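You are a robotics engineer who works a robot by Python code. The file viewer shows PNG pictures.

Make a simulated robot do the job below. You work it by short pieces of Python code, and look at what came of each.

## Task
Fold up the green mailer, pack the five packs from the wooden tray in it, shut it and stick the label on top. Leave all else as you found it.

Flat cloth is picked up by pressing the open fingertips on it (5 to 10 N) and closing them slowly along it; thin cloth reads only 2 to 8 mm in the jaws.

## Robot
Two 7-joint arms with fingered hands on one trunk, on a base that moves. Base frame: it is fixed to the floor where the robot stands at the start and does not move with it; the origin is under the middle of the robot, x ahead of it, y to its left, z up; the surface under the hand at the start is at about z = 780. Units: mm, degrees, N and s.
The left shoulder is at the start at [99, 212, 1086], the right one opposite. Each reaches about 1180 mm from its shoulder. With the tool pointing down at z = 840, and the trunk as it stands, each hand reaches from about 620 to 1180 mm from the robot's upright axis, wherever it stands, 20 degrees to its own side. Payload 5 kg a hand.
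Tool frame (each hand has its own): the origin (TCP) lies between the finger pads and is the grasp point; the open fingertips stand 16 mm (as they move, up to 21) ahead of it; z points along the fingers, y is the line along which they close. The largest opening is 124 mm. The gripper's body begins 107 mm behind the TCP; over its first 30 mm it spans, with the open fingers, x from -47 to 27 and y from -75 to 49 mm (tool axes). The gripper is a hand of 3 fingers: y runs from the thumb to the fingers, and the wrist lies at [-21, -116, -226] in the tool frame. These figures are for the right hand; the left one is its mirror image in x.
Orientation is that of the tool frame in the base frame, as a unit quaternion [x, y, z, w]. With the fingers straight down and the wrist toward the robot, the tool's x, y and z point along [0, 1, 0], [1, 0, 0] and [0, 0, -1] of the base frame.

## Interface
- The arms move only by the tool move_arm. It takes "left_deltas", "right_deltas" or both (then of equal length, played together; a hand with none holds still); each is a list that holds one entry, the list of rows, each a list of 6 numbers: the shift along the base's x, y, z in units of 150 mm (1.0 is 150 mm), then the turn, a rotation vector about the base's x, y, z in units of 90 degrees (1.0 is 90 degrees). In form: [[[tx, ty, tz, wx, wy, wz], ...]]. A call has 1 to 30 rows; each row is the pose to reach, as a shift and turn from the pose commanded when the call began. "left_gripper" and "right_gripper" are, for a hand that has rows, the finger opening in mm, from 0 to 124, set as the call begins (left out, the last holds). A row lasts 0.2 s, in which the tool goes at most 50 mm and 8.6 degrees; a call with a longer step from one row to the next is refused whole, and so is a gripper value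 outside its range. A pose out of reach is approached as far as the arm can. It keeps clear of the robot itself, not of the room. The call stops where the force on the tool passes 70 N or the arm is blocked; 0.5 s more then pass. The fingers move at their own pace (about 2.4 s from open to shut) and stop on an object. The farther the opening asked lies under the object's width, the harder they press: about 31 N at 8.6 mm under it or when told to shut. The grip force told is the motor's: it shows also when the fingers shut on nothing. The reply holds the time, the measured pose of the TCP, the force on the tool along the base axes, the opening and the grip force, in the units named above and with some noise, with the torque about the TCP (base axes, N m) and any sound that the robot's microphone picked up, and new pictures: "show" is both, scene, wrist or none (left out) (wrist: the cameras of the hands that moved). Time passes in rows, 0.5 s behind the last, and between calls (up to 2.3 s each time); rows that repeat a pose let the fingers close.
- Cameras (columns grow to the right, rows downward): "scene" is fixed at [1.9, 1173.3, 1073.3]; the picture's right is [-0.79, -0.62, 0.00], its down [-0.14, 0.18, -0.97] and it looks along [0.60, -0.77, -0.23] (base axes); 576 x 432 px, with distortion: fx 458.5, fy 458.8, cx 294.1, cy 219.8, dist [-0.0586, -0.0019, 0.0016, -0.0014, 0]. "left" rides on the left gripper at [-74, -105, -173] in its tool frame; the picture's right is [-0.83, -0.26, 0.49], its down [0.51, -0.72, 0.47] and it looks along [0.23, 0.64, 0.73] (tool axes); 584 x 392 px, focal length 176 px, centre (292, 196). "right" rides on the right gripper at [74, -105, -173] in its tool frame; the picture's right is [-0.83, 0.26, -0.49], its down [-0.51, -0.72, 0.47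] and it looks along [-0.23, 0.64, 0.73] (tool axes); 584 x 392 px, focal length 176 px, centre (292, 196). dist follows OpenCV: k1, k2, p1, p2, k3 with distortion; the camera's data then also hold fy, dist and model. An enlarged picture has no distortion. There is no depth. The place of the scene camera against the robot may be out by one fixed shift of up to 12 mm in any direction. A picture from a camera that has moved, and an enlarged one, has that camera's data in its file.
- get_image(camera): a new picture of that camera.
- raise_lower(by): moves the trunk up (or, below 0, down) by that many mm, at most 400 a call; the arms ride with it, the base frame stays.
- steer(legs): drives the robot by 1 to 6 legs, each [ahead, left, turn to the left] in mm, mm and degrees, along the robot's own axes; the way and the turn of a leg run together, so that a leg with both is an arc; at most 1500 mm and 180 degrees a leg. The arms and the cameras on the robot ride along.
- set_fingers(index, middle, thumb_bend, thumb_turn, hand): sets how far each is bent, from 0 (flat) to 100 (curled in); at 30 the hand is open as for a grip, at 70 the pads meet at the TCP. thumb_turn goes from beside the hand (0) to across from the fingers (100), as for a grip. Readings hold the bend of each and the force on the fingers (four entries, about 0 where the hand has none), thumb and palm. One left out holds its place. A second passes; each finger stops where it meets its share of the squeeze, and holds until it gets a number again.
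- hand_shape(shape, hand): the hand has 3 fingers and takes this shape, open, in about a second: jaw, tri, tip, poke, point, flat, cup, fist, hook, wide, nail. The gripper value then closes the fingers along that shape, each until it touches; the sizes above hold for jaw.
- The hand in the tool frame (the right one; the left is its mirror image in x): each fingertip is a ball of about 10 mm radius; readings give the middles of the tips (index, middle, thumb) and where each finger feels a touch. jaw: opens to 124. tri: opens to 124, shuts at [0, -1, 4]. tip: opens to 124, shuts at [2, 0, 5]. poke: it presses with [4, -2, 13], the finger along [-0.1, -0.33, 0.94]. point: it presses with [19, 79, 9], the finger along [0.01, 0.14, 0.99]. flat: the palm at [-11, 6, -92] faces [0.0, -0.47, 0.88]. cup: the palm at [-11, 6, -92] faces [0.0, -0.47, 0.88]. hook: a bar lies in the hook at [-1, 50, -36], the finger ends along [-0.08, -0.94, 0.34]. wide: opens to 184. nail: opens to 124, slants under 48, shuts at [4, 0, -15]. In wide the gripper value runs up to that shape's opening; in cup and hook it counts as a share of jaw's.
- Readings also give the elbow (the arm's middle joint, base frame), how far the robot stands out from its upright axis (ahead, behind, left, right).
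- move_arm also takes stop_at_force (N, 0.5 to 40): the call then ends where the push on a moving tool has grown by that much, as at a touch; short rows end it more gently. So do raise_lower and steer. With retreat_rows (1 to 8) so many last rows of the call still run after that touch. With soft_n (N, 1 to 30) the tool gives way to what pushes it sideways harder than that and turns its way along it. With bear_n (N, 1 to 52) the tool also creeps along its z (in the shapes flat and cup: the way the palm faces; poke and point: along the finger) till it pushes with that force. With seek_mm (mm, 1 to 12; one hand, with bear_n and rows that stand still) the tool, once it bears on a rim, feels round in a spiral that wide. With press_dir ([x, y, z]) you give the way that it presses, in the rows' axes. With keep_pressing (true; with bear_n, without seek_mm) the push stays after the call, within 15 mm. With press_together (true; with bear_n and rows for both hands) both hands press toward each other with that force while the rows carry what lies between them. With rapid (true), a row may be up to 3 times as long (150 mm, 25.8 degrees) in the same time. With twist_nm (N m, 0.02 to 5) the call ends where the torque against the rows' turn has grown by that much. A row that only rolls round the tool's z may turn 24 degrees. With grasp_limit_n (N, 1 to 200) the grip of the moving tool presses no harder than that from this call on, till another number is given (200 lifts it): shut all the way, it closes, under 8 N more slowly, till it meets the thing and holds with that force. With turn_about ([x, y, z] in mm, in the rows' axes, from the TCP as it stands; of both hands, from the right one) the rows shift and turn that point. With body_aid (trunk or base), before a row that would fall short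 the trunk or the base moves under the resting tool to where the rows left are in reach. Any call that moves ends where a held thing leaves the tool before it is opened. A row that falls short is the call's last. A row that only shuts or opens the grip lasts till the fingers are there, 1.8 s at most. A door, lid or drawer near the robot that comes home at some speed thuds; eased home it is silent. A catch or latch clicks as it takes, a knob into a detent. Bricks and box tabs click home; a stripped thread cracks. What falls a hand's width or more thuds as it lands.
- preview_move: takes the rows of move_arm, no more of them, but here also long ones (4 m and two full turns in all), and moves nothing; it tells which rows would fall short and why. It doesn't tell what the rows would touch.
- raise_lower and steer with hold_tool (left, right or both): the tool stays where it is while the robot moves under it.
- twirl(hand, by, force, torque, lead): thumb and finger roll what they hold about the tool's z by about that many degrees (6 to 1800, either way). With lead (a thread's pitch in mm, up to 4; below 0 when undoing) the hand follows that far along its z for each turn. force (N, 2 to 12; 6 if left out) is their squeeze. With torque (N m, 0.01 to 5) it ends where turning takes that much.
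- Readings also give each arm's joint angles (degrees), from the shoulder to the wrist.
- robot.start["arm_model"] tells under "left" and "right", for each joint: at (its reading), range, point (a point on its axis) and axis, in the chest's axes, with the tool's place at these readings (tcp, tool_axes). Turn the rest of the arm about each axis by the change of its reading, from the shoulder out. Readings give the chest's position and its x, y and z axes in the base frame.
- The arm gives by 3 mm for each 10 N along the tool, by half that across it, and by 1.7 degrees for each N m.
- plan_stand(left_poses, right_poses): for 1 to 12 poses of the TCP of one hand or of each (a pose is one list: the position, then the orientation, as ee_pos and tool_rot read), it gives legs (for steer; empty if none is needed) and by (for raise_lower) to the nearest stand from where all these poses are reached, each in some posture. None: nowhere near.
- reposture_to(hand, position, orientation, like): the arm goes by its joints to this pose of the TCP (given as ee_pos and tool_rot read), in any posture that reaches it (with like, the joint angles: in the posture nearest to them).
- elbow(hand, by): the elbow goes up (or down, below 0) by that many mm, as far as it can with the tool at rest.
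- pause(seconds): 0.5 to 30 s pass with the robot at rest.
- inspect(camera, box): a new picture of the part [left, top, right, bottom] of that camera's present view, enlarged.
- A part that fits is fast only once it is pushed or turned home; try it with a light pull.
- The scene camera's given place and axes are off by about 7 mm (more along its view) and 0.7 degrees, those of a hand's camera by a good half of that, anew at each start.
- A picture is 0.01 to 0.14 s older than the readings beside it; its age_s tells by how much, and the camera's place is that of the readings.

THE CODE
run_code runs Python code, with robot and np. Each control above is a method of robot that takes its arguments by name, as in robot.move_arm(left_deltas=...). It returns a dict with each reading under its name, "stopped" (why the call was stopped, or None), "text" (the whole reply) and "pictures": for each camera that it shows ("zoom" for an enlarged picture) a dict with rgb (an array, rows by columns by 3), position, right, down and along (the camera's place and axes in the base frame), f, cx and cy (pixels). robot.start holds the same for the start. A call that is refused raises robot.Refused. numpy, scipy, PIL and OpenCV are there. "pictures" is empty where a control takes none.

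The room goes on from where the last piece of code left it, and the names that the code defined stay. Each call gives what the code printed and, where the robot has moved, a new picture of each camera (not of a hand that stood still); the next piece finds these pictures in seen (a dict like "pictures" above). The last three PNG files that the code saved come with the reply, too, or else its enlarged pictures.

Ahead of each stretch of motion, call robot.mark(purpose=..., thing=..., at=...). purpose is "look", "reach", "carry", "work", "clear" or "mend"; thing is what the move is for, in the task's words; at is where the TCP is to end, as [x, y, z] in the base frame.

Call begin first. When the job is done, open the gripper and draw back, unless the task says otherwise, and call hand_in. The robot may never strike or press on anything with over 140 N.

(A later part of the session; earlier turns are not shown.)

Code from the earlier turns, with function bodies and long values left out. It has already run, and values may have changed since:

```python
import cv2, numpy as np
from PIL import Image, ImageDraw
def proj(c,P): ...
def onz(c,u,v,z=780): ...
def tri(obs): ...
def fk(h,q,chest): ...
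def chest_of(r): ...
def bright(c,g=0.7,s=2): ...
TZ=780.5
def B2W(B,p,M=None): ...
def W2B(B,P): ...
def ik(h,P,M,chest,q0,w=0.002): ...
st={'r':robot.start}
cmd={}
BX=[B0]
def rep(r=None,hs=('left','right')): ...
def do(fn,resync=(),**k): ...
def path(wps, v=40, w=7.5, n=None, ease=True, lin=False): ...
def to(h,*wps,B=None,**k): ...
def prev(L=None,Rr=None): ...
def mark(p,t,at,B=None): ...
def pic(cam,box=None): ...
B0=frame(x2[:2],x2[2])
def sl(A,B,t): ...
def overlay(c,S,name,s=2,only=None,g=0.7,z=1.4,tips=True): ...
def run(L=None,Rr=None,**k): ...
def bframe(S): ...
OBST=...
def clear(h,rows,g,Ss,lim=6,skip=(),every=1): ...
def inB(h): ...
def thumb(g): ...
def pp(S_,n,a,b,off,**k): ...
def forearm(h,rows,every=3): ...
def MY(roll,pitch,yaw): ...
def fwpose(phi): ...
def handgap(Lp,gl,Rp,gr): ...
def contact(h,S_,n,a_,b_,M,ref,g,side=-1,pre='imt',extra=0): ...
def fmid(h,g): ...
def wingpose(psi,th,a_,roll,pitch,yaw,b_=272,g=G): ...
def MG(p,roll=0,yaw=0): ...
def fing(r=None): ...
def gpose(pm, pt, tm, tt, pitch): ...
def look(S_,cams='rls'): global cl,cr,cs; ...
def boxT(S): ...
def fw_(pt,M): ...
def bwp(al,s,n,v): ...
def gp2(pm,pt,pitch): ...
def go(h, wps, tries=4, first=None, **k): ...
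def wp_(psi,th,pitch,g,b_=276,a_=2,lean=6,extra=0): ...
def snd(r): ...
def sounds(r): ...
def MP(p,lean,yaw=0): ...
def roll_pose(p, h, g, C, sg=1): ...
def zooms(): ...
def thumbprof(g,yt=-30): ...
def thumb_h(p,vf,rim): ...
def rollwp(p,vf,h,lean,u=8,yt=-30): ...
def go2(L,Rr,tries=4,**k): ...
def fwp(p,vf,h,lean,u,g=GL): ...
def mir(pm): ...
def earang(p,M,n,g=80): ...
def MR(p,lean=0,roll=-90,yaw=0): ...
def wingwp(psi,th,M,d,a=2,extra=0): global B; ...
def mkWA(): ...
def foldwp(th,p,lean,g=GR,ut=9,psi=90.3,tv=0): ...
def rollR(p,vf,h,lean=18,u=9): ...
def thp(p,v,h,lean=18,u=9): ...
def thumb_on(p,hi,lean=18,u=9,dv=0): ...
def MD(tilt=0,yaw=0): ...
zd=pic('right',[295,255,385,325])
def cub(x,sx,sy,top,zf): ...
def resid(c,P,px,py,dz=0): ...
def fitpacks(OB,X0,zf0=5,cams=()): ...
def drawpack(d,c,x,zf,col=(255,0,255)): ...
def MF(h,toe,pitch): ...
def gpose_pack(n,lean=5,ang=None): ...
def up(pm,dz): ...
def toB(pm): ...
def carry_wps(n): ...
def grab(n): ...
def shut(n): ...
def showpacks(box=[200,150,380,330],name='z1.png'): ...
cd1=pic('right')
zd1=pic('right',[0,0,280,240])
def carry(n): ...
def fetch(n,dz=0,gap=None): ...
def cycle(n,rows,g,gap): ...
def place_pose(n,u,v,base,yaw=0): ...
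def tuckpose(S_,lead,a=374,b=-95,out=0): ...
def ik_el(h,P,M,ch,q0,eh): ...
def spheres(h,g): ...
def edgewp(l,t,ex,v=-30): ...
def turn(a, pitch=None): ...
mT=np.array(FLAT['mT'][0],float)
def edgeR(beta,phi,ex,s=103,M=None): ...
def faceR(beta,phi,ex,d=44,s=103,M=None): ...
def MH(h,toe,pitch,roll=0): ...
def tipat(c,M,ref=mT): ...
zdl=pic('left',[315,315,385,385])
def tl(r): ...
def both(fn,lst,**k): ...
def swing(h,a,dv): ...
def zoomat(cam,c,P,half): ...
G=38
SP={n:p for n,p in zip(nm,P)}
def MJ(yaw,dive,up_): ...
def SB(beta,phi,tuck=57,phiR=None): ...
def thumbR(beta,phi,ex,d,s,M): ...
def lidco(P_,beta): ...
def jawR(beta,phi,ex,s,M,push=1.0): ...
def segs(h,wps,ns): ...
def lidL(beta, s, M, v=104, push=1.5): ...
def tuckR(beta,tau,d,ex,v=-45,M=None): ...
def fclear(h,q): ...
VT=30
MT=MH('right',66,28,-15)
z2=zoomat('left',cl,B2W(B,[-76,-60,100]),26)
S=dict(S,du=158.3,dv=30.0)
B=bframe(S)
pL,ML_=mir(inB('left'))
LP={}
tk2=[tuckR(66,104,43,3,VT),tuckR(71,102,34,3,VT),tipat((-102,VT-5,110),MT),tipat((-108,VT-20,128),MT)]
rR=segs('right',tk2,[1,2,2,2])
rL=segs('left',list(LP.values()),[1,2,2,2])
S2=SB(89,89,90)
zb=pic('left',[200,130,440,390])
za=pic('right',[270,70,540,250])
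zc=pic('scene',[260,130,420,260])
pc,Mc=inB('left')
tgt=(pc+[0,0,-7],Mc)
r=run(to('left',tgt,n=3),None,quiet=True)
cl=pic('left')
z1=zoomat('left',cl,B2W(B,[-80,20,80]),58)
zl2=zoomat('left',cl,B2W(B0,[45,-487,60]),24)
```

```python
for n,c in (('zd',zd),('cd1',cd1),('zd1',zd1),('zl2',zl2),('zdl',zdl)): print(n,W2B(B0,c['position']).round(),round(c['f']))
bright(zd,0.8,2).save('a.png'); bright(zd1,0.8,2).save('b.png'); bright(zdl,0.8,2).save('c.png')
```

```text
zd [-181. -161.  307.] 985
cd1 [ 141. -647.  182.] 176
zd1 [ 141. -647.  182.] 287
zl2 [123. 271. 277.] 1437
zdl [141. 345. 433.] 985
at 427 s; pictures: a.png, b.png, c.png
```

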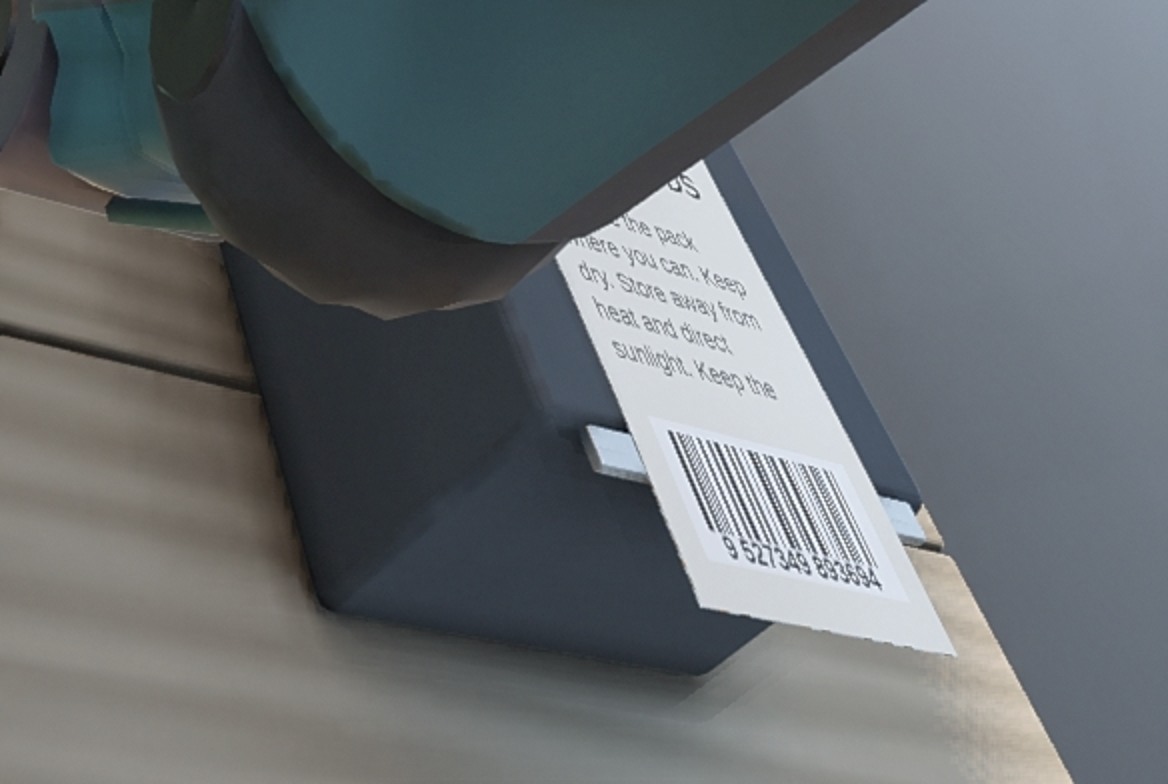

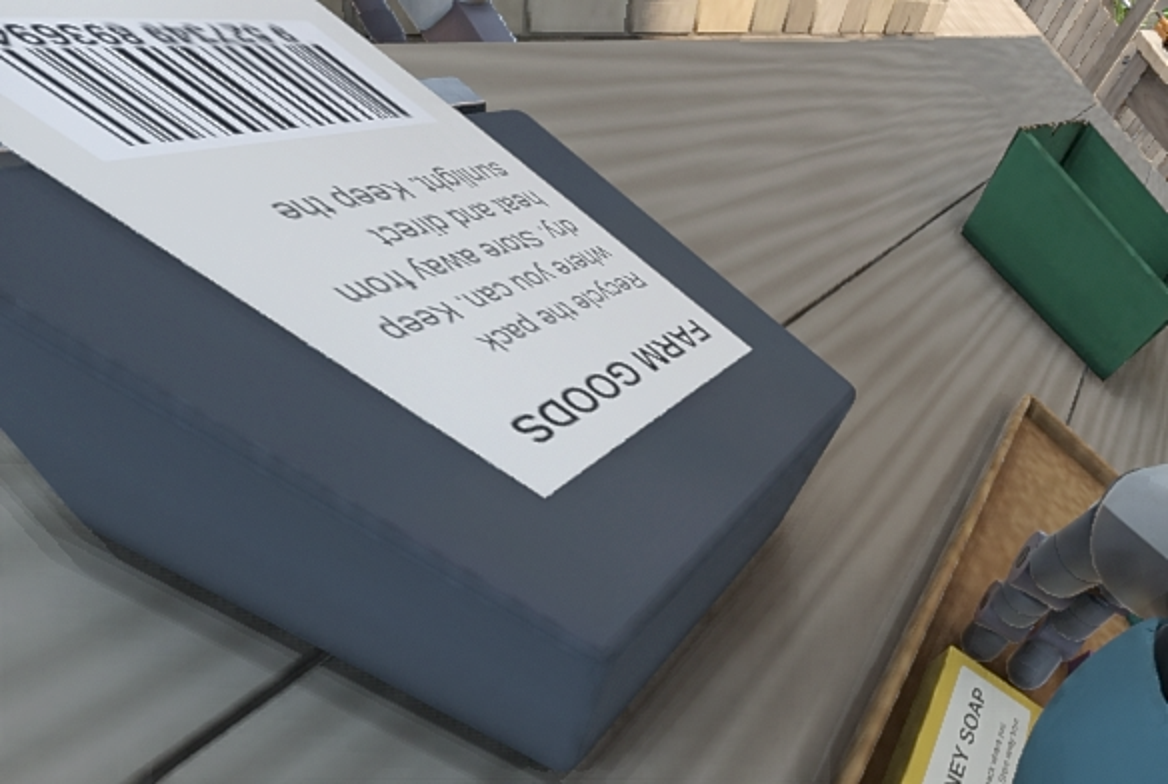

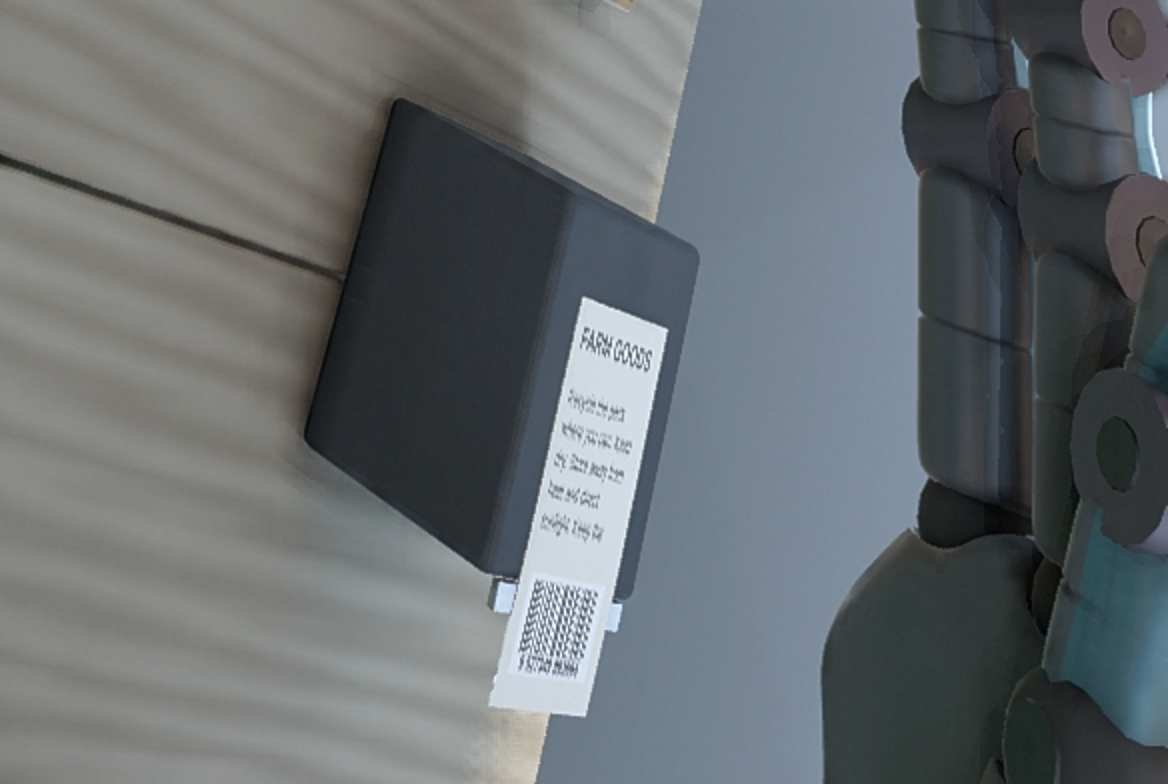

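```python
def T(*obs):
    P,e=tri([(c,x/2-.5,y/2-.5) for c,x,y in obs]);return W2B(B0,P).round(1),np.round(e,1)
LBL={'fl':T((zl2,484,205),(zdl,582,297),(zd1,752,349)),'fr':T((zl2,539,135),(zdl,668,329),(zd1,545,497)),
'nl':T((zl2,912,532),(zdl,489,707),(zd,701,606)),'nr':T((zl2,935,434),(zdl,584,716),(zd,956,656)),
'barL':T((zl2,803,476),(zdl,494,611),(zd,601,464)),'barR':T((zl2,851,357),(zdl,617,631),(zd,924,540))}
for k,v in LBL.items(): print(k,v)
for c,x,y in ((zd,322,611),(zd,703,674),(zl2,137,388),(zl2,503,680),(zd1,558,772)): print(W2B(B0,onz(c,x/2-.5,y/2-.5,TZ+1)).round())
cs=pic('scene'); print(proj(cs,B2W(B0,LBL['nl'][0])))
za=zoomat('scene',cs,B2W(B0,[45,-487,60]),30); bright(za,0.8,2).save('a.png')
cr=pic('right'); zk=pic('right',[235,0,345,130]); bright(zk,0.9,2).save('b.png')
```

```text
fl (array([  94.4, -501.1,   74.3]), array([1.5, 1.8, 0.4]))
fr (array([  95. , -578.1,   74.3]), array([1.9, 2.1, 0.3]))
nl (array([ -19.4, -502.3,   73.7]), array([1.4, 1.6, 0.2]))
nr (array([ -18.7, -578.1,   73.6]), array([1.6, 1.9, 0.3]))
barL (array([   5.3, -491.6,   72.7]), array([0.8, 0.8, 0.2]))
barR (array([   5.6, -589.7,   73.5]), array([1.7, 1.8, 0.2]))
[  13. -482.    1.]
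[  15. -599.    1.]
[ 119. -482.    1.]
[  12. -483.    1.]
[ 120. -600.    1.]
[438.55 177.19]
at 427 s; pictures: a.png, b.png
```

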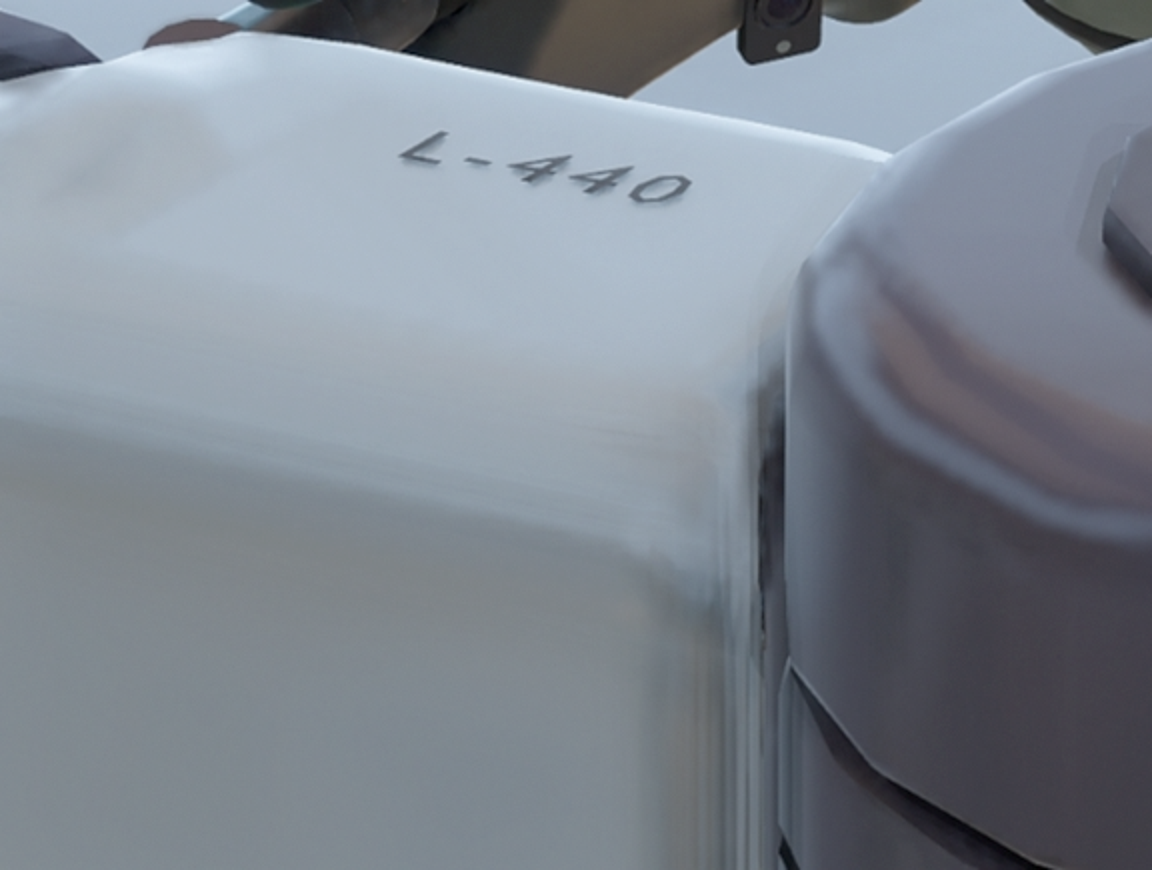

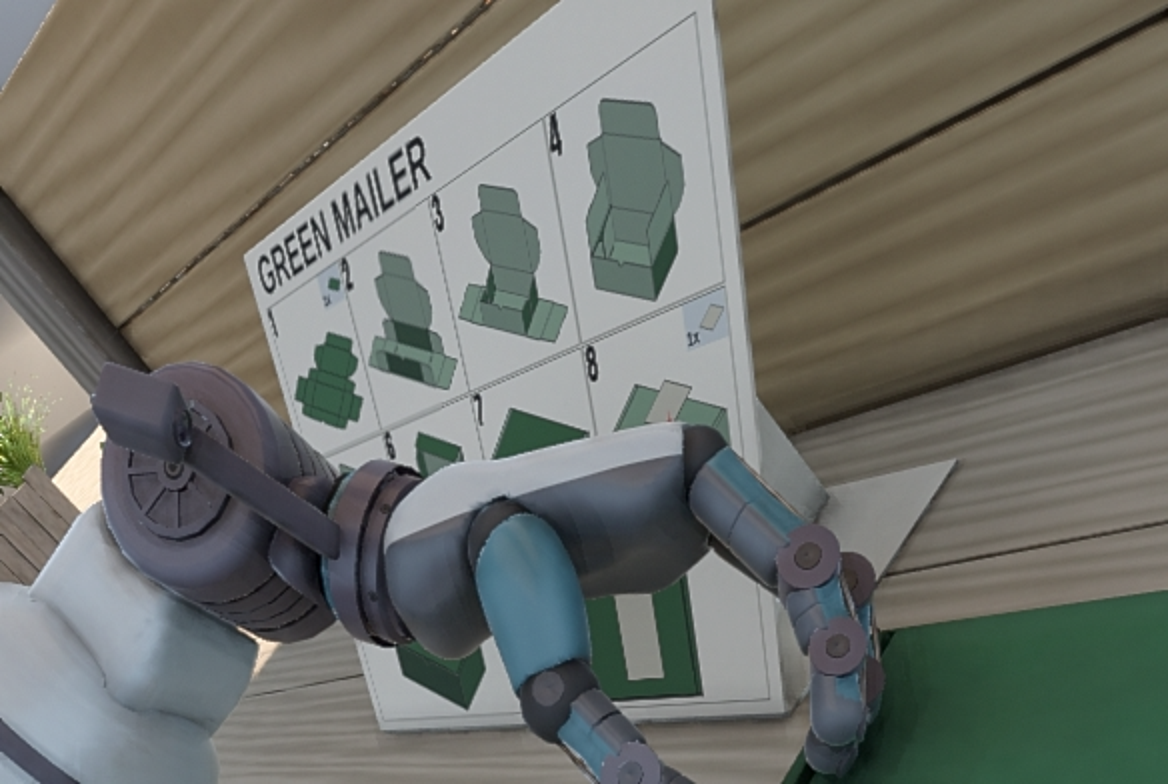

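```python
OBST['disp']=([4,-602,0],[122,-480,75])
s0=robot.start['pictures']['scene']; 
for P_ in ([13,-482,0],[13,-482,73],[120,-482,73],[13,-600,73]): print(proj(s0,B2W(B0,P_)).round(1))
Image.fromarray(s0['rgb'][150:215,380:460]).resize((960,780),Image.BICUBIC).save('a.png')
r=st['r'];q0=np.array(r['right_joint angles']);ch=chest_of(r)
for tilt in (60,70,80):
  for yaw in (-15,0,15):
    p,M=B2W(B0,[-8,-540,74],MD(tilt,yaw))
    for eh in (-100,100,300):
        q,e,E,Wr=ik_el('right',p,M,ch,np.array([90,50,-80,115,-10,-60,100.]),eh)
        print(tilt,yaw,eh,q.round(),round(e,1),E.round(),fclear('right',q)[0])
```

```text
[420.1 200.7]
[421.4 179. ]
[389.6 177. ]
[427.  174.6]
60 -15 -100 [ 170.  130. -147.  133.  -38.  -30.   93.] 4.4 [-694. -591.   78.] 120
60 -15 100 [ 165.  124. -147.  133.  -46.  -36.  103.] 0.4 [-683. -618.  121.] 116
60 -15 300 [ 117.  105. -117.  133.  -53.  -58.  128.] 0.0 [-599. -682.  300.] 116
60 0 -100 [ 170.  132. -142.  127.  -54.   -7.  112.] 0.4 [-704. -581.   71.] 119
60 0 100 [ 166.  129. -141.  127.  -66.  -11.  126.] 0.0 [-703. -598.  100.] 118
60 0 300 [ 120.  109. -117.  127.  -75.  -40.  149.] 0.0 [-633. -673.  300.] 118
60 15 -100 [ 127.  111. -120.  122. -100.  -32.  172.] 16.7 [-644. -670.  282.] 110
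60 15 100 [ 107.  108. -106.  121.  -96.  -40.  172.] 14.3 [-614. -677.  331.] 110
60 15 300 [ 78. 107. -84. 121. -92. -49. 172.] 12.8 [-571. -679.  384.] 109
70 -15 -100 [ 150.  111. -147.  130.  -68.  -56.  129.] 2.4 [-633. -664.  212.] 98
70 -15 100 [ 149.  110. -147.  130.  -68.  -57.  129.] 0.8 [-627. -667.  216.] 97
70 -15 300 [ 111.  100. -118.  130.  -65.  -71.  136.] 0.0 [-562. -688.  300.] 96
70 0 -100 [ 170.  132. -147.  124. -105.  -19.  160.] 0.8 [-702. -582.   70.] 100
70 0 100 [ 166.  128. -147.  124. -100.  -24.  157.] 0.1 [-697. -602.  102.] 99
70 0 300 [ 116.  105. -120.  124.  -84.  -56.  155.] 0.0 [-599. -681.  300.] 99
70 15 -100 [ 113.  105. -116.  118. -100.  -53.  172.] 15.1 [-595. -682.  307.] 89
70 15 100 [ 85. 103. -93. 118. -96. -61. 172.] 12.7 [-559. -686.  348.] 89
70 15 300 [ 51. 104. -66. 117. -92. -69. 172.] 11.2 [-512. -683.  390.] 88
80 -15 -100 [ 139.   99. -147.  125.  -76.  -77.  138.] 1.0 [-555. -687.  259.] 82
80 -15 100 [ 139.   99. -147.  125.  -76.  -78.  138.] 0.4 [-553. -687.  260.] 81
80 -15 300 [ 85.  95. -98. 125. -73. -86. 140.] 0.0 [-509. -691.  300.] 81
80 0 -100 [ 146.  108. -147.  120.  -94.  -59.  158.] 2.0 [-615. -672.  230.] 85
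80 0 100 [ 145.  107. -147.  119.  -94.  -60.  158.] 0.8 [-611. -674.  233.] 84
80 0 300 [ 107.   99. -117.  119.  -88.  -73.  158.] 0.0 [-549. -689.  300.] 84
80 15 -100 [ 100.   99. -110.  113. -100.  -71.  172.] 12.5 [-544. -689.  308.] 73
80 15 100 [ 57.  99. -72. 113. -96. -78. 172.] 10.1 [-507. -690.  342.] 72
80 15 300 [ 22. 103. -44. 113. -92. -86. 172.] 8.6 [-458. -683.  377.] 72
at 427 s; pictures: a.png
```

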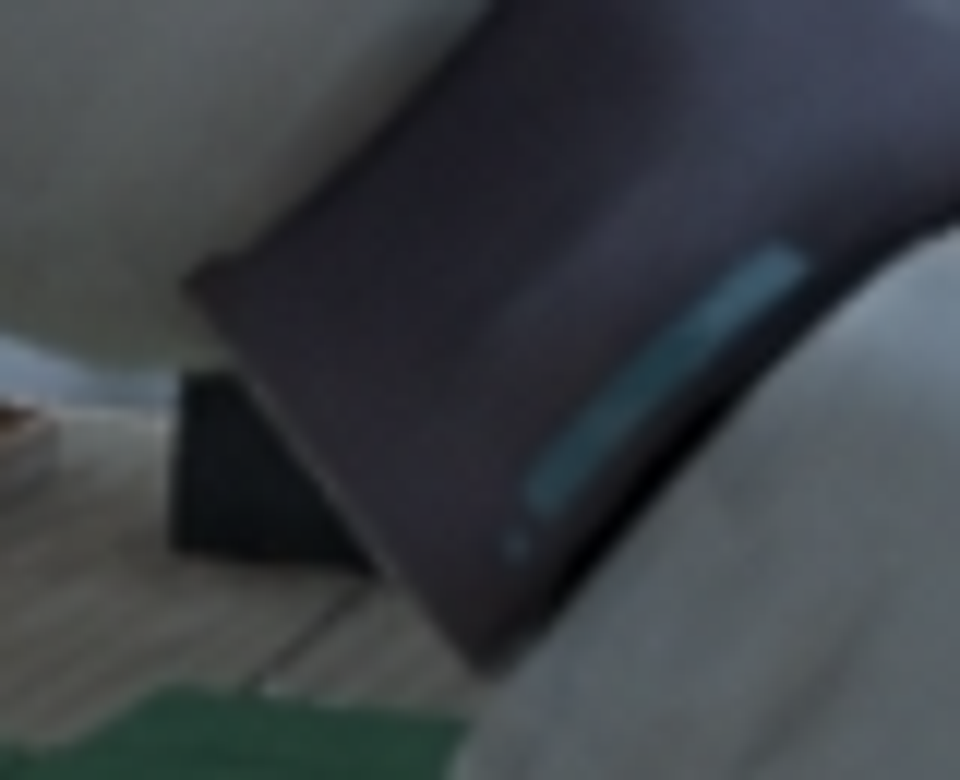

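```python
SC=SB(91,89,90)
Mg=MD(72,0)
r=st['r'];ch=chest_of(r)
for tilt in (50,58,66):
    p,M=B2W(B,[-46,-20,112],MD(tilt,0))
    for eh in (200,350):
        q,e,E,Wr=ik_el('right',p,M,ch,np.array([122,32,-108,124,-18,-101,104.]),eh); print('place',tilt,eh,q.round(),round(e,1),E.round(),fclear('right',q)[0])
    clear('right',[(p,M)],0,SC,lim=25)
pc,Mc=W2B(B0,cmd['right'][0]),B0[1].T@cmd['right'][1]; print(pc.round())
wpsR=[((-85,-150,175),sl(Mc,MD(50,20),0.45)),((-85,-360,150),MD(55,12)),((-75,-510,95),MD(68,2)),((-56,-540,76),Mg)]
rowsR=to('right',*wpsR,B=B0,v=42,w=8); print(len(rowsR))
clear('right',rowsR,50,SC,lim=30,every=2); forearm('right',rowsR,every=2)
prev(None,rowsR+[B2W(B0,[-10,-540,74],Mg)])
MLp=MD(20,-80)
wpsL=[((-14,118,128),inB('left')[1]),((5,110,165),sl(inB('left')[1],MLp,0.55)),((30,70,185),MLp)]
rowsL=to('left',*wpsL,v=25,w=7); print(len(rowsL))
clear('left',rowsL,G,SC,lim=14); forearm('left',rowsL+[B2W(B,[40,-20,96],MLp)],every=3)
prev(rowsL+[B2W(B,[40,-20,96],MLp)],None)
```

```text
place 50 200 [ 113.   33.  -97.  132.  -14. -101.   93.] 0.0 [ -95. -443.  200.] 94
place 50 350 [ 135.   27. -119.  132.   -2. -104.  115.] 0.0 [ -65. -401.  350.] 118
0 [112.  11. 112.] fw:tI+9i lid:tI+8o tuck:tI+8i
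place 58 200 [ 113.   32. -102.  131.  -24. -103.   96.] 0.0 [ -93. -438.  200.] 74
place 58 350 [ 135.   24. -124.  131.  -10. -109.  118.] 0.0 [ -56. -380.  350.] 84
0 [112.  11. 112.] fw:tMI6+4o lid:tI+4o tuck:tI+5i
place 66 200 [ 114.   31. -108.  129.  -34. -105.   99.] 0.0 [ -89. -431.  200.] 50
place 66 350 [ 135.   21. -129.  129.  -18. -115.  120.] 0.1 [ -49. -359.  344.] 50
0 [112.  11. 112.] fw:tMI6-2i lid:tI+0o tuck:tI+2i
[-75.  13. 159.]
18
0 [-76.  -4. 162.] 
2 [-81. -69. 171.] 
4 [ -84. -133.  175.] 
6 [ -86. -193.  174.] 
8 [ -87. -251.  168.] 
10 [ -86. -310.  159.] 
12 [ -85. -378.  146.] 
14 [ -84. -455.  120.] 
16 [ -67. -526.   86.] 
17 [ -56. -540.   76.] bench:tI+27
  forearm 0 150 0.0 [92, 60, -53, 134, 93, -48, 67] [-272, -610, 167]
  forearm 2 201 0.0 [91, 71, -50, 141, 85, -45, 64] [-343, -656, 215]
  forearm 4 221 9.9 [60, 75, -15, 144, 81, -47, 54] [-419, -671, 193]
  forearm 6 261 31.0 [3, 81, 38, 144, 82, -34, 41] [-507, -688, 244]
  forearm 8 242 44.8 [-22, 72, 58, 144, 80, -24, 25] [-596, -675, 222]
  forearm 10 214 44.4 [-21, 59, 52, 144, 74, -13, 8] [-681, -634, 160]
  forearm 12 204 22.7 [-8, 38, 44, 144, 75, -15, -14] [-734, -528, 25]
  forearm 14 198 0.0 [-12, 35, 44, 140, 74, -4, -19] [-768, -506, 30]
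  forearm 16 158 0.0 [-18, 43, 39, 129, 64, 18, -9] [-760, -551, 81]
  forearm 17 143 0.0 [-16, 44, 37, 126, 63, 22, -9] [-748, -557, 75]
right hand would fall short: row 5, 6, 7, 8, 9, 10, 11, 12, 13, 14, 15, 16, 17, 18, 19 (row 5: joint 4 at its end (1 is at the shoulder); short by 25.0 mm and 7.0 degrees; another posture of the arm reaches the last pose; with body_aid the robot looks for a place from which the rows are in reach)
right fingertips at the last pose, as now bent (base frame): [[590.0, -312.0, 976.0], [606.0, -340.0, 987.0], [541.0, -287.0, 939.0]]
13
0 [147. 146. 112.] lid:mT+4o dL:mT+7i oL:mT+14i sL:mT+9o iL:mT+9o
1 [148. 148. 131.] 
2 [149. 148. 140.] 
3 [152. 147. 147.] 
4 [155. 145. 153.] 
5 [159. 143. 158.] 
6 [164. 141. 162.] 
7 [168. 139. 167.] 
8 [172. 134. 171.] 
9 [177. 126. 176.] 
10 [182. 116. 180.] 
11 [187. 105. 183.] 
12 [190.  99. 185.] 
  forearm 0 134 0.0 [102, 54, -63, 93, 122, -61, 13] [-217, 581, 192]
  forearm 3 164 0.0 [105, 53, -60, 93, 121, -64, 2] [-206, 576, 203]
  forearm 6 176 0.0 [106, 51, -58, 92, 119, -66, -14] [-190, 563, 205]
  forearm 9 179 0.0 [107, 48, -56, 92, 116, -67, -30] [-173, 547, 206]
  forearm 12 182 0.0 [108, 45, -55, 92, 113, -67, -42] [-155, 528, 206]
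  forearm 13 133 0.0 [103, 38, -60, 91, 106, -59, -41] [-130, 482, 164]
every row is in reach
left fingertips at the last pose, as now bent (base frame): [[661.0, 224.0, 881.0], [682.0, 235.0, 881.0], [648.0, 279.0, 862.0]]
at 427 s; pictures: scene
```

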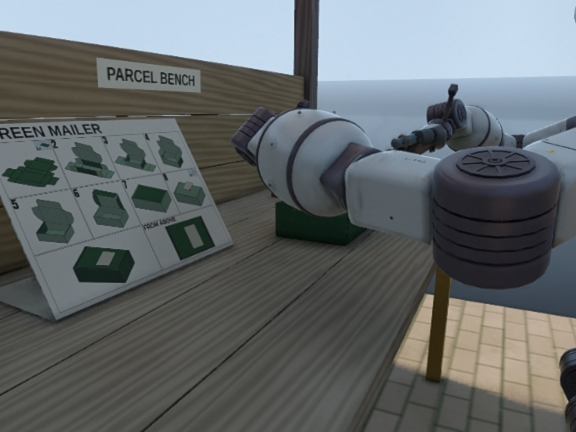

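```python
wpsR=[((-30,-70,215),sl(Mc,MD(45,10),0.35)),((35,-200,230),sl(Mc,MD(45,0),0.75)),((45,-370,210),MD(50,-5)),((-5,-500,165),MD(60,-3)),((-52,-538,105),MD(69,0)),((-56,-540,76),Mg)]
rowsR=to('right',*wpsR,B=B0,v=42,w=8); print(len(rowsR))
clear('right',rowsR,50,SC,lim=30,every=1); forearm('right',rowsR,every=2)
prev(None,rowsR+[B2W(B0,[-10,-540,74],Mg)])
```

```text
20
0 [-70.   3. 169.] 
1 [-58. -18. 187.] 
2 [-46. -40. 203.] 
3 [-34. -63. 213.] 
4 [-20. -87. 219.] 
5 [  -5. -112.  223.] 
6 [  10. -139.  227.] 
7 [  24. -167.  229.] 
8 [  34. -198.  230.] 
9 [  43. -237.  228.] 
10 [  48. -279.  224.] 
11 [  50. -320.  218.] 
12 [  47. -362.  212.] 
13 [  36. -401.  203.] 
14 [  23. -440.  193.] 
15 [   7. -476.  179.] 
16 [ -11. -508.  159.] 
17 [ -36. -529.  133.] 
18 [ -54. -539.   97.] 
19 [ -56. -540.   76.] bench:tI+27
  forearm 0 153 0.0 [93, 58, -53, 133, 92, -50, 68] [-260, -602, 167]
  forearm 2 199 0.0 [98, 62, -51, 137, 83, -54, 71] [-276, -623, 206]
  forearm 4 231 0.0 [101, 67, -49, 140, 72, -58, 72] [-301, -641, 230]
  forearm 6 249 0.0 [101, 70, -49, 142, 58, -62, 74] [-324, -653, 243]
  forearm 8 244 3.4 [91, 72, -40, 144, 44, -66, 72] [-351, -661, 228]
  forearm 10 233 11.3 [61, 76, -15, 144, 29, -61, 68] [-421, -674, 206]
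  forearm 12 232 11.2 [15, 78, 22, 144, 6, -53, 75] [-506, -682, 205]
  forearm 14 203 0.0 [0, 60, 37, 142, 2, -38, 65] [-609, -638, 109]
  forearm 16 171 0.0 [-6, 48, 43, 136, -2, -17, 62] [-691, -581, 60]
  forearm 18 150 0.0 [-4, 33, 41, 129, -5, 7, 56] [-736, -490, -12]
  forearm 19 143 0.0 [-2, 29, 39, 126, -7, 11, 54] [-734, -466, -33]
right hand would fall short: row 9, 10, 11, 12, 13, 14, 15, 16, 17, 18, 19, 20, 21 (row 9: joint 4 at its end (1 is at the shoulder); short by 10.0 mm and 3.0 degrees; another posture of the arm reaches the last pose; with body_aid the robot looks for a place from which the rows are in reach)
right fingertips at the last pose, as now bent (base frame): [[590.0, -312.0, 976.0], [606.0, -340.0, 987.0], [541.0, -287.0, 939.0]]
at 427 s; pictures: scene
```

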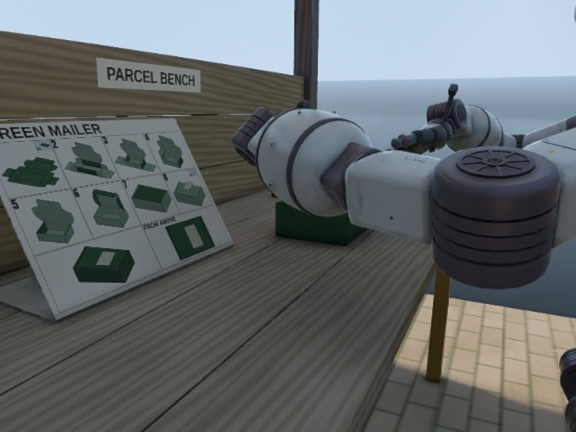

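```python
def simpath(h,rows,back,q,every=2):
    ch0=chest_of(st['r']);o=[]
    sh=B0[1]@np.array([back,0,0.])
    for i,(p,M) in enumerate(rows):
        q,e=ik(h,p+sh,M,ch0,q)
        if i%every==0 or i==len(rows)-1:
            pts=fk(h,q,ch0)[2];o.append((i,round(e),q.round().astype(int).tolist(),W2B(B0,pts[3]-sh).round().astype(int).tolist()))
    for x in o: print('  ',*x)
    return q
wpsR=[((-70,-150,175),sl(Mc,MD(50,15),0.5)),((-62,-360,150),MD(58,8)),((-60,-505,100),MD(69,1)),((-56,-540,76),Mg)]
rowsR=to('right',*wpsR,B=B0,v=42,w=8)
back_=path([B2W(B0,[-10,-540,74],Mg),B2W(B0,[-45,-535,100],Mg),B2W(B0,[0,-300,150],MD(68,0)),B2W(B,[-46,-20,140],MD(60,0)),B2W(B,[-46,-20,112],MD(55,0))],v=42)
for d in (160,220):
    print('back',d)
    q=simpath('right',[cmd['right']],d,np.array(st['r']['right_joint angles']))
    q=simpath('right',rowsR,d,q,4); q=simpath('right',back_,d,q,4)
    simpath('left',rowsL[::4]+[B2W(B,[40,-20,96],MLp)],d,np.array(st['r']['left_joint angles']),2)
```

```text
back 160
   0 0 [97, 46, -54, 108, 102, -56, 51] [-345, -533, 143]
   0 0 [97, 48, -54, 110, 100, -55, 52] [-354, -546, 151]
   4 0 [96, 64, -52, 124, 76, -47, 53] [-449, -628, 200]
   8 0 [81, 80, -46, 134, 32, -35, 72] [-570, -678, 242]
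   12 0 [65, 92, -50, 133, -43, -42, 122] [-637, -691, 300]
   16 0 [60, 93, -59, 116, -73, -58, 152] [-645, -691, 305]
   17 0 [59, 92, -60, 113, -75, -59, 155] [-642, -691, 295]
   0 0 [61, 89, -58, 111, -74, -55, 153] [-632, -690, 277]
   4 0 [66, 85, -54, 126, -55, -53, 126] [-610, -685, 249]
   8 0 [76, 64, -57, 129, -39, -59, 96] [-496, -627, 131]
   12 0 [85, 41, -62, 121, -34, -68, 80] [-368, -503, 61]
   16 0 [89, 27, -65, 111, -27, -73, 74] [-305, -402, 45]
   0 0 [110, 35, -64, 57, 122, -73, 0] [-265, 462, 205]
   2 0 [115, 31, -59, 54, 118, -77, -41] [-240, 431, 239]
   4 0 [112, 21, -60, 53, 112, -69, -61] [-216, 357, 204]
back 220
   0 0 [100, 42, -57, 98, 106, -57, 45] [-376, -508, 154]
   0 0 [101, 44, -57, 100, 103, -56, 45] [-384, -521, 161]
   4 0 [100, 59, -56, 115, 79, -47, 48] [-472, -608, 201]
   8 0 [86, 73, -49, 126, 37, -35, 64] [-582, -662, 214]
   12 0 [50, 80, -27, 126, -33, -34, 107] [-669, -679, 211]
   16 0 [36, 83, -26, 110, -74, -46, 148] [-692, -685, 230]
   17 0 [36, 82, -27, 107, -78, -47, 151] [-692, -683, 217]
   0 0 [41, 78, -27, 104, -78, -41, 149] [-681, -675, 186]
   4 0 [52, 73, -31, 119, -52, -41, 116] [-650, -662, 155]
   8 0 [69, 54, -43, 121, -37, -50, 87] [-539, -585, 64]
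   12 0 [80, 34, -52, 113, -34, -59, 74] [-425, -458, 18]
   16 0 [85, 22, -56, 101, -28, -64, 69] [-366, -362, 19]
   0 0 [116, 24, -64, 33, 122, -80, -10] [-277, 377, 233]
   2 0 [122, 19, -61, 27, 119, -84, -53] [-260, 337, 285]
   4 0 [119, 9, -61, 24, 116, -75, -75] [-247, 257, 256]
at 427 s; pictures: none, as the robot has not moved
```

```python
wpsL=[((-14,118,130),inB('left')[1]),((0,112,165),sl(inB('left')[1],MLp,0.55)),((20,90,180),MLp)]
rowsL=to('left',*wpsL,v=25,w=8)
mark('clear','lid of the green mailer',wpsL[-1][0])
r=run(rowsL,None); print(sounds(r))
cl=pic('left'); cs=pic('scene')
z1=zoomat('left',cl,B2W(B,[-20,0,80]),95); bright(z1,0.6,2).save('a.png')
zc=pic('scene',[260,170,400,260]); bright(zc,0.6,2).save('b.png')
```

```text
t 429.5 stopped None []
  left tcp [ 22.02  90.56 179.9 ] err [ 2.02  0.56 -0.1 ] 0.2 F [ 0.18  0.37 -1.2 ] gap 35.9 grip 0.1 ff [0.1, 0.0, 0.1, 0.0, 0.0, 0.0]
    tips [[18.6, 60.4, 185.2], [43.5, 64.8, 185.2], [17.7, 117.0, 165.8]] q [106.2, 47.1, -54.1, 93.2, 114.3, -67.5, -42.8] elb [-341.  504.  200.]
  right tcp [-233.95  -24.08  159.7 ] err [-1.07 -0.19  0.49] 0.4 F [ 0.01  0.51 -0.3 ] gap 118.8 grip 0.1 ff [0.0, 0.0, 0.0, 0.0, 0.0, 0.0]
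    tips [[-118.6, 17.3, 160.4], [-108.7, 10.9, 128.0], [-147.6, -7.6, 214.3]] q [91.6, 56.8, -54.0, 132.5, 94.8, -49.0, 67.1] elb [-396. -636.  154.]
["left joints allow a turn about the tool's z of: [140.0, -200.0]"]
at 430 s; pictures: scene, left, a.png, b.png
```

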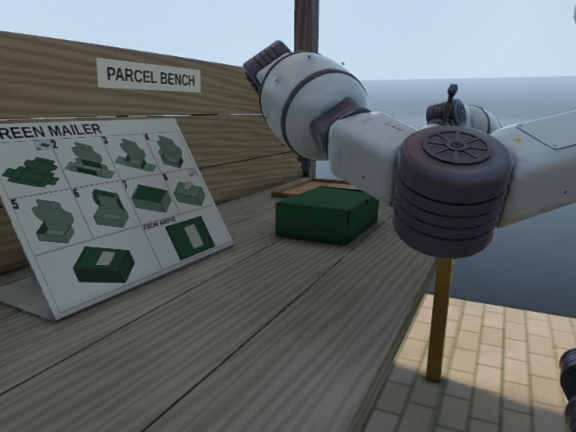

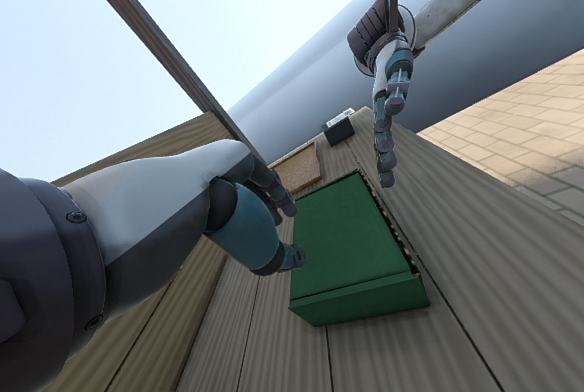

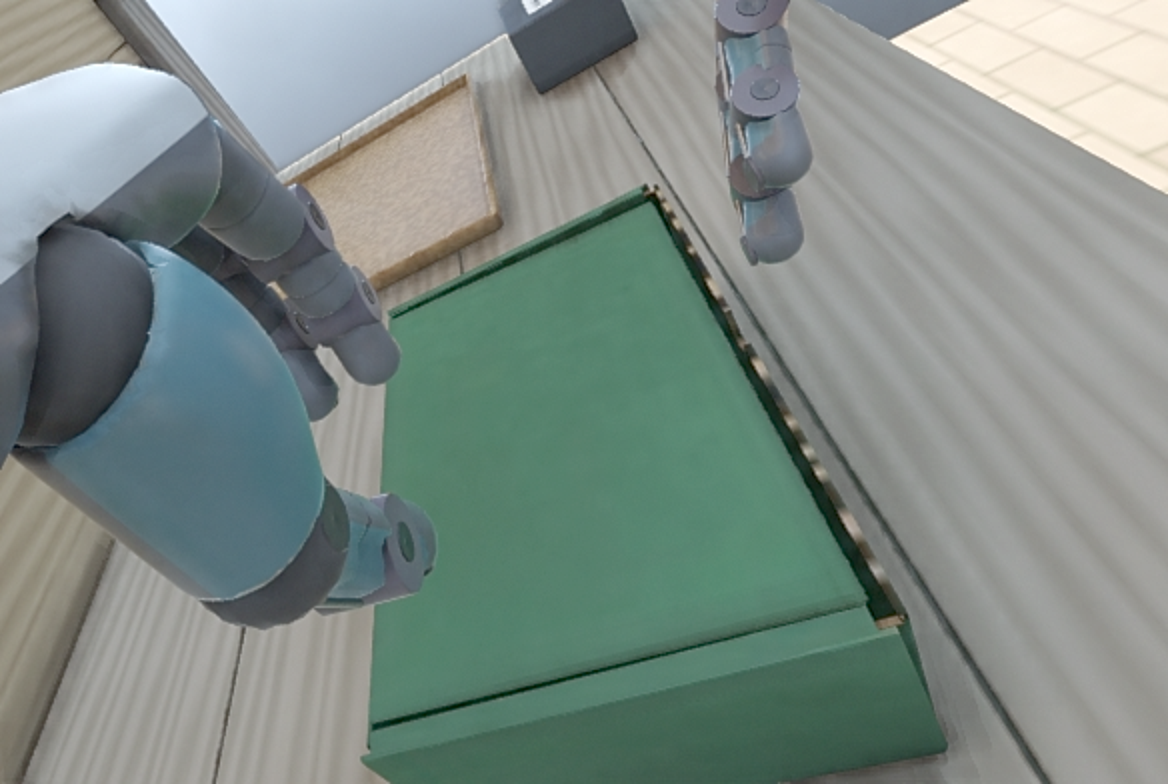

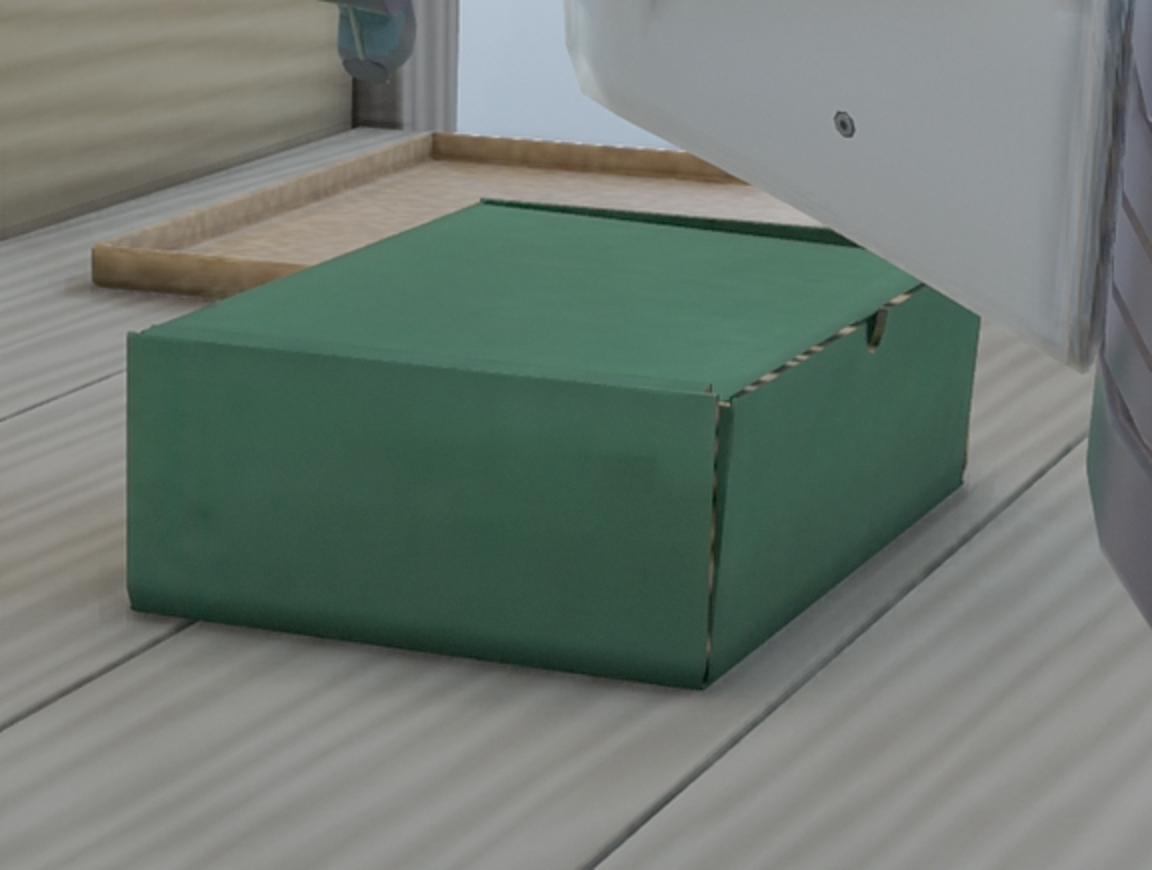

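```python
zk=pic('scene',[135,195,235,270]); bright(zk,0.8,2).save('a.png')
zk2=pic('scene',[60,150,220,290]); bright(zk2,0.8,2).save('b.png')
```

```text
at 430 s; pictures: a.png, b.png
```

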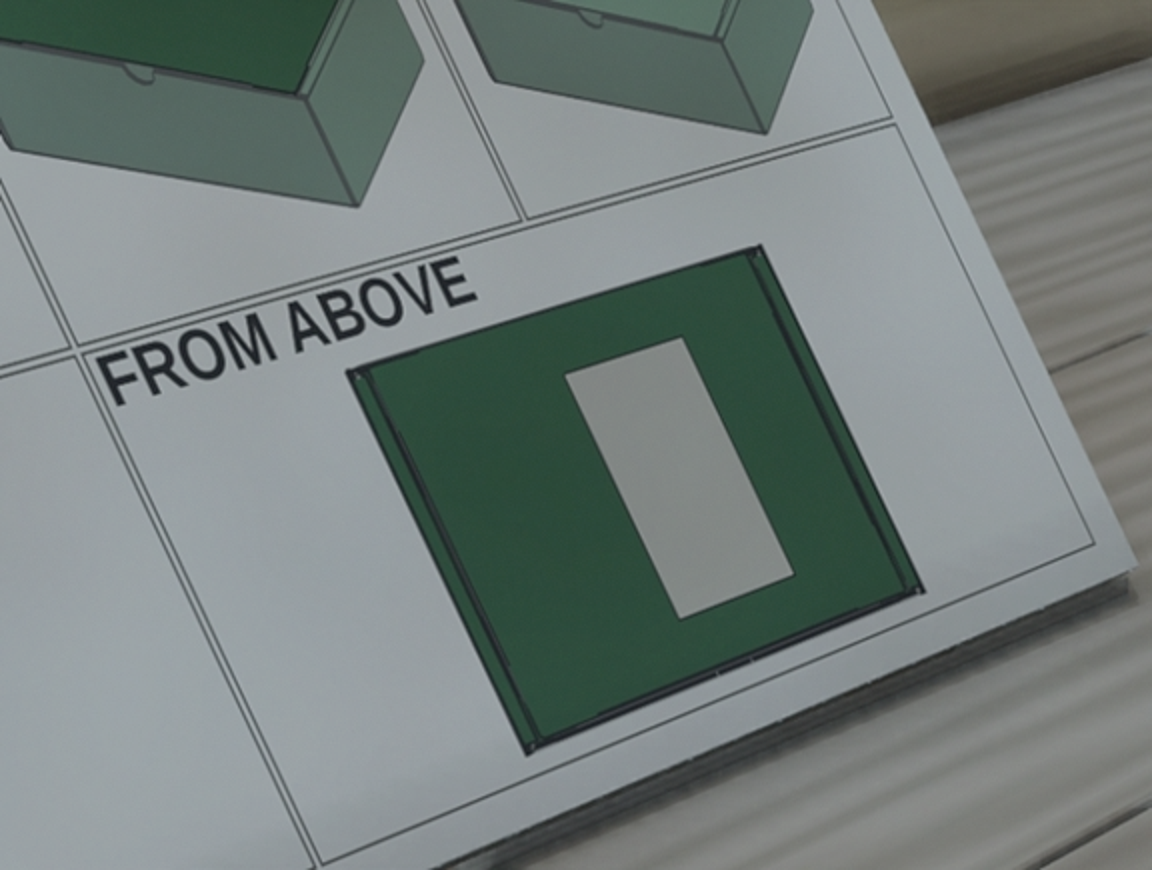

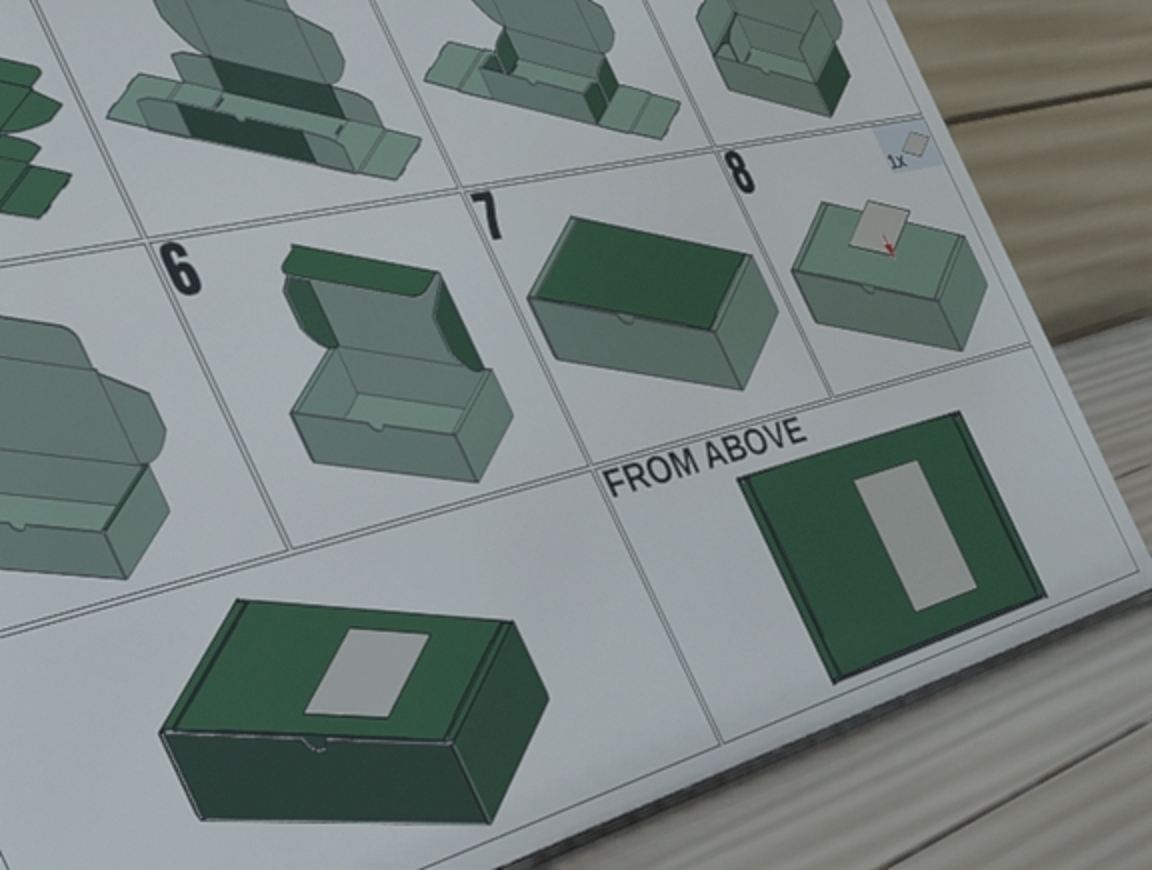

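```python
import cv2
H=cv2.getPerspectiveTransform(np.float32([[347,370],[763,245],[925,592],[527,755]]),np.float32([[85.4,129.2],[85.4,-129.2],[-85.4,-129.2],[-85.4,129.2]]))
LT=cv2.perspectiveTransform(np.float32([[[565,374],[682,337],[794,574],[680,620]]]),H)[0]; print(LT.round(1),LT.mean(0))
print(st['r']['robot x, y, heading'])
mark('reach','label',[-56,-540,76],B0)
r=do(robot.steer,legs=[[-170,0,0]],hold_tool='both')
print(r['stopped'],r['robot x, y, heading']); rep(r); print(sounds(r))
```

```text
[[ 57.1  18.1]
 [ 57.  -56.4]
 [-56.6 -57.1]
 [-57.2  18.1]] [  0.09 -19.31]
[-117.6, 60.7, 13.7]
None [-284.5, 17.9, 13.4]
t 433.6 stopped None []
  left tcp [ 21.    90.57 179.4 ] err [ 1.    0.57 -0.6 ] 0.1 F [1.18 0.26 0.4 ] gap 35.9 grip 0.0 ff [0.0, 0.0, 0.1, 0.0, 0.0, 0.0]
    tips [[17.5, 60.4, 184.8], [42.4, 64.7, 184.7], [16.8, 117.0, 165.3]] q [115.5, 28.2, -55.6, 53.6, 113.7, -78.2, -60.6] elb [-408.  371.  243.]
  right tcp [-232.54  -24.69  158.6 ] err [ 0.33 -0.8  -0.61] 0.6 F [-0.36 -0.23 -0.3 ] gap 118.8 grip 0.0 ff [0.1, 0.1, 0.1, 0.0, 0.0, 0.0]
    tips [[-117.3, 16.8, 159.1], [-107.4, 10.4, 126.7], [-146.1, -8.0, 213.1]] q [96.9, 44.8, -54.1, 106.6, 102.9, -56.8, 50.7] elb [-492. -571.  141.]
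[]
at 434 s; pictures: scene
```

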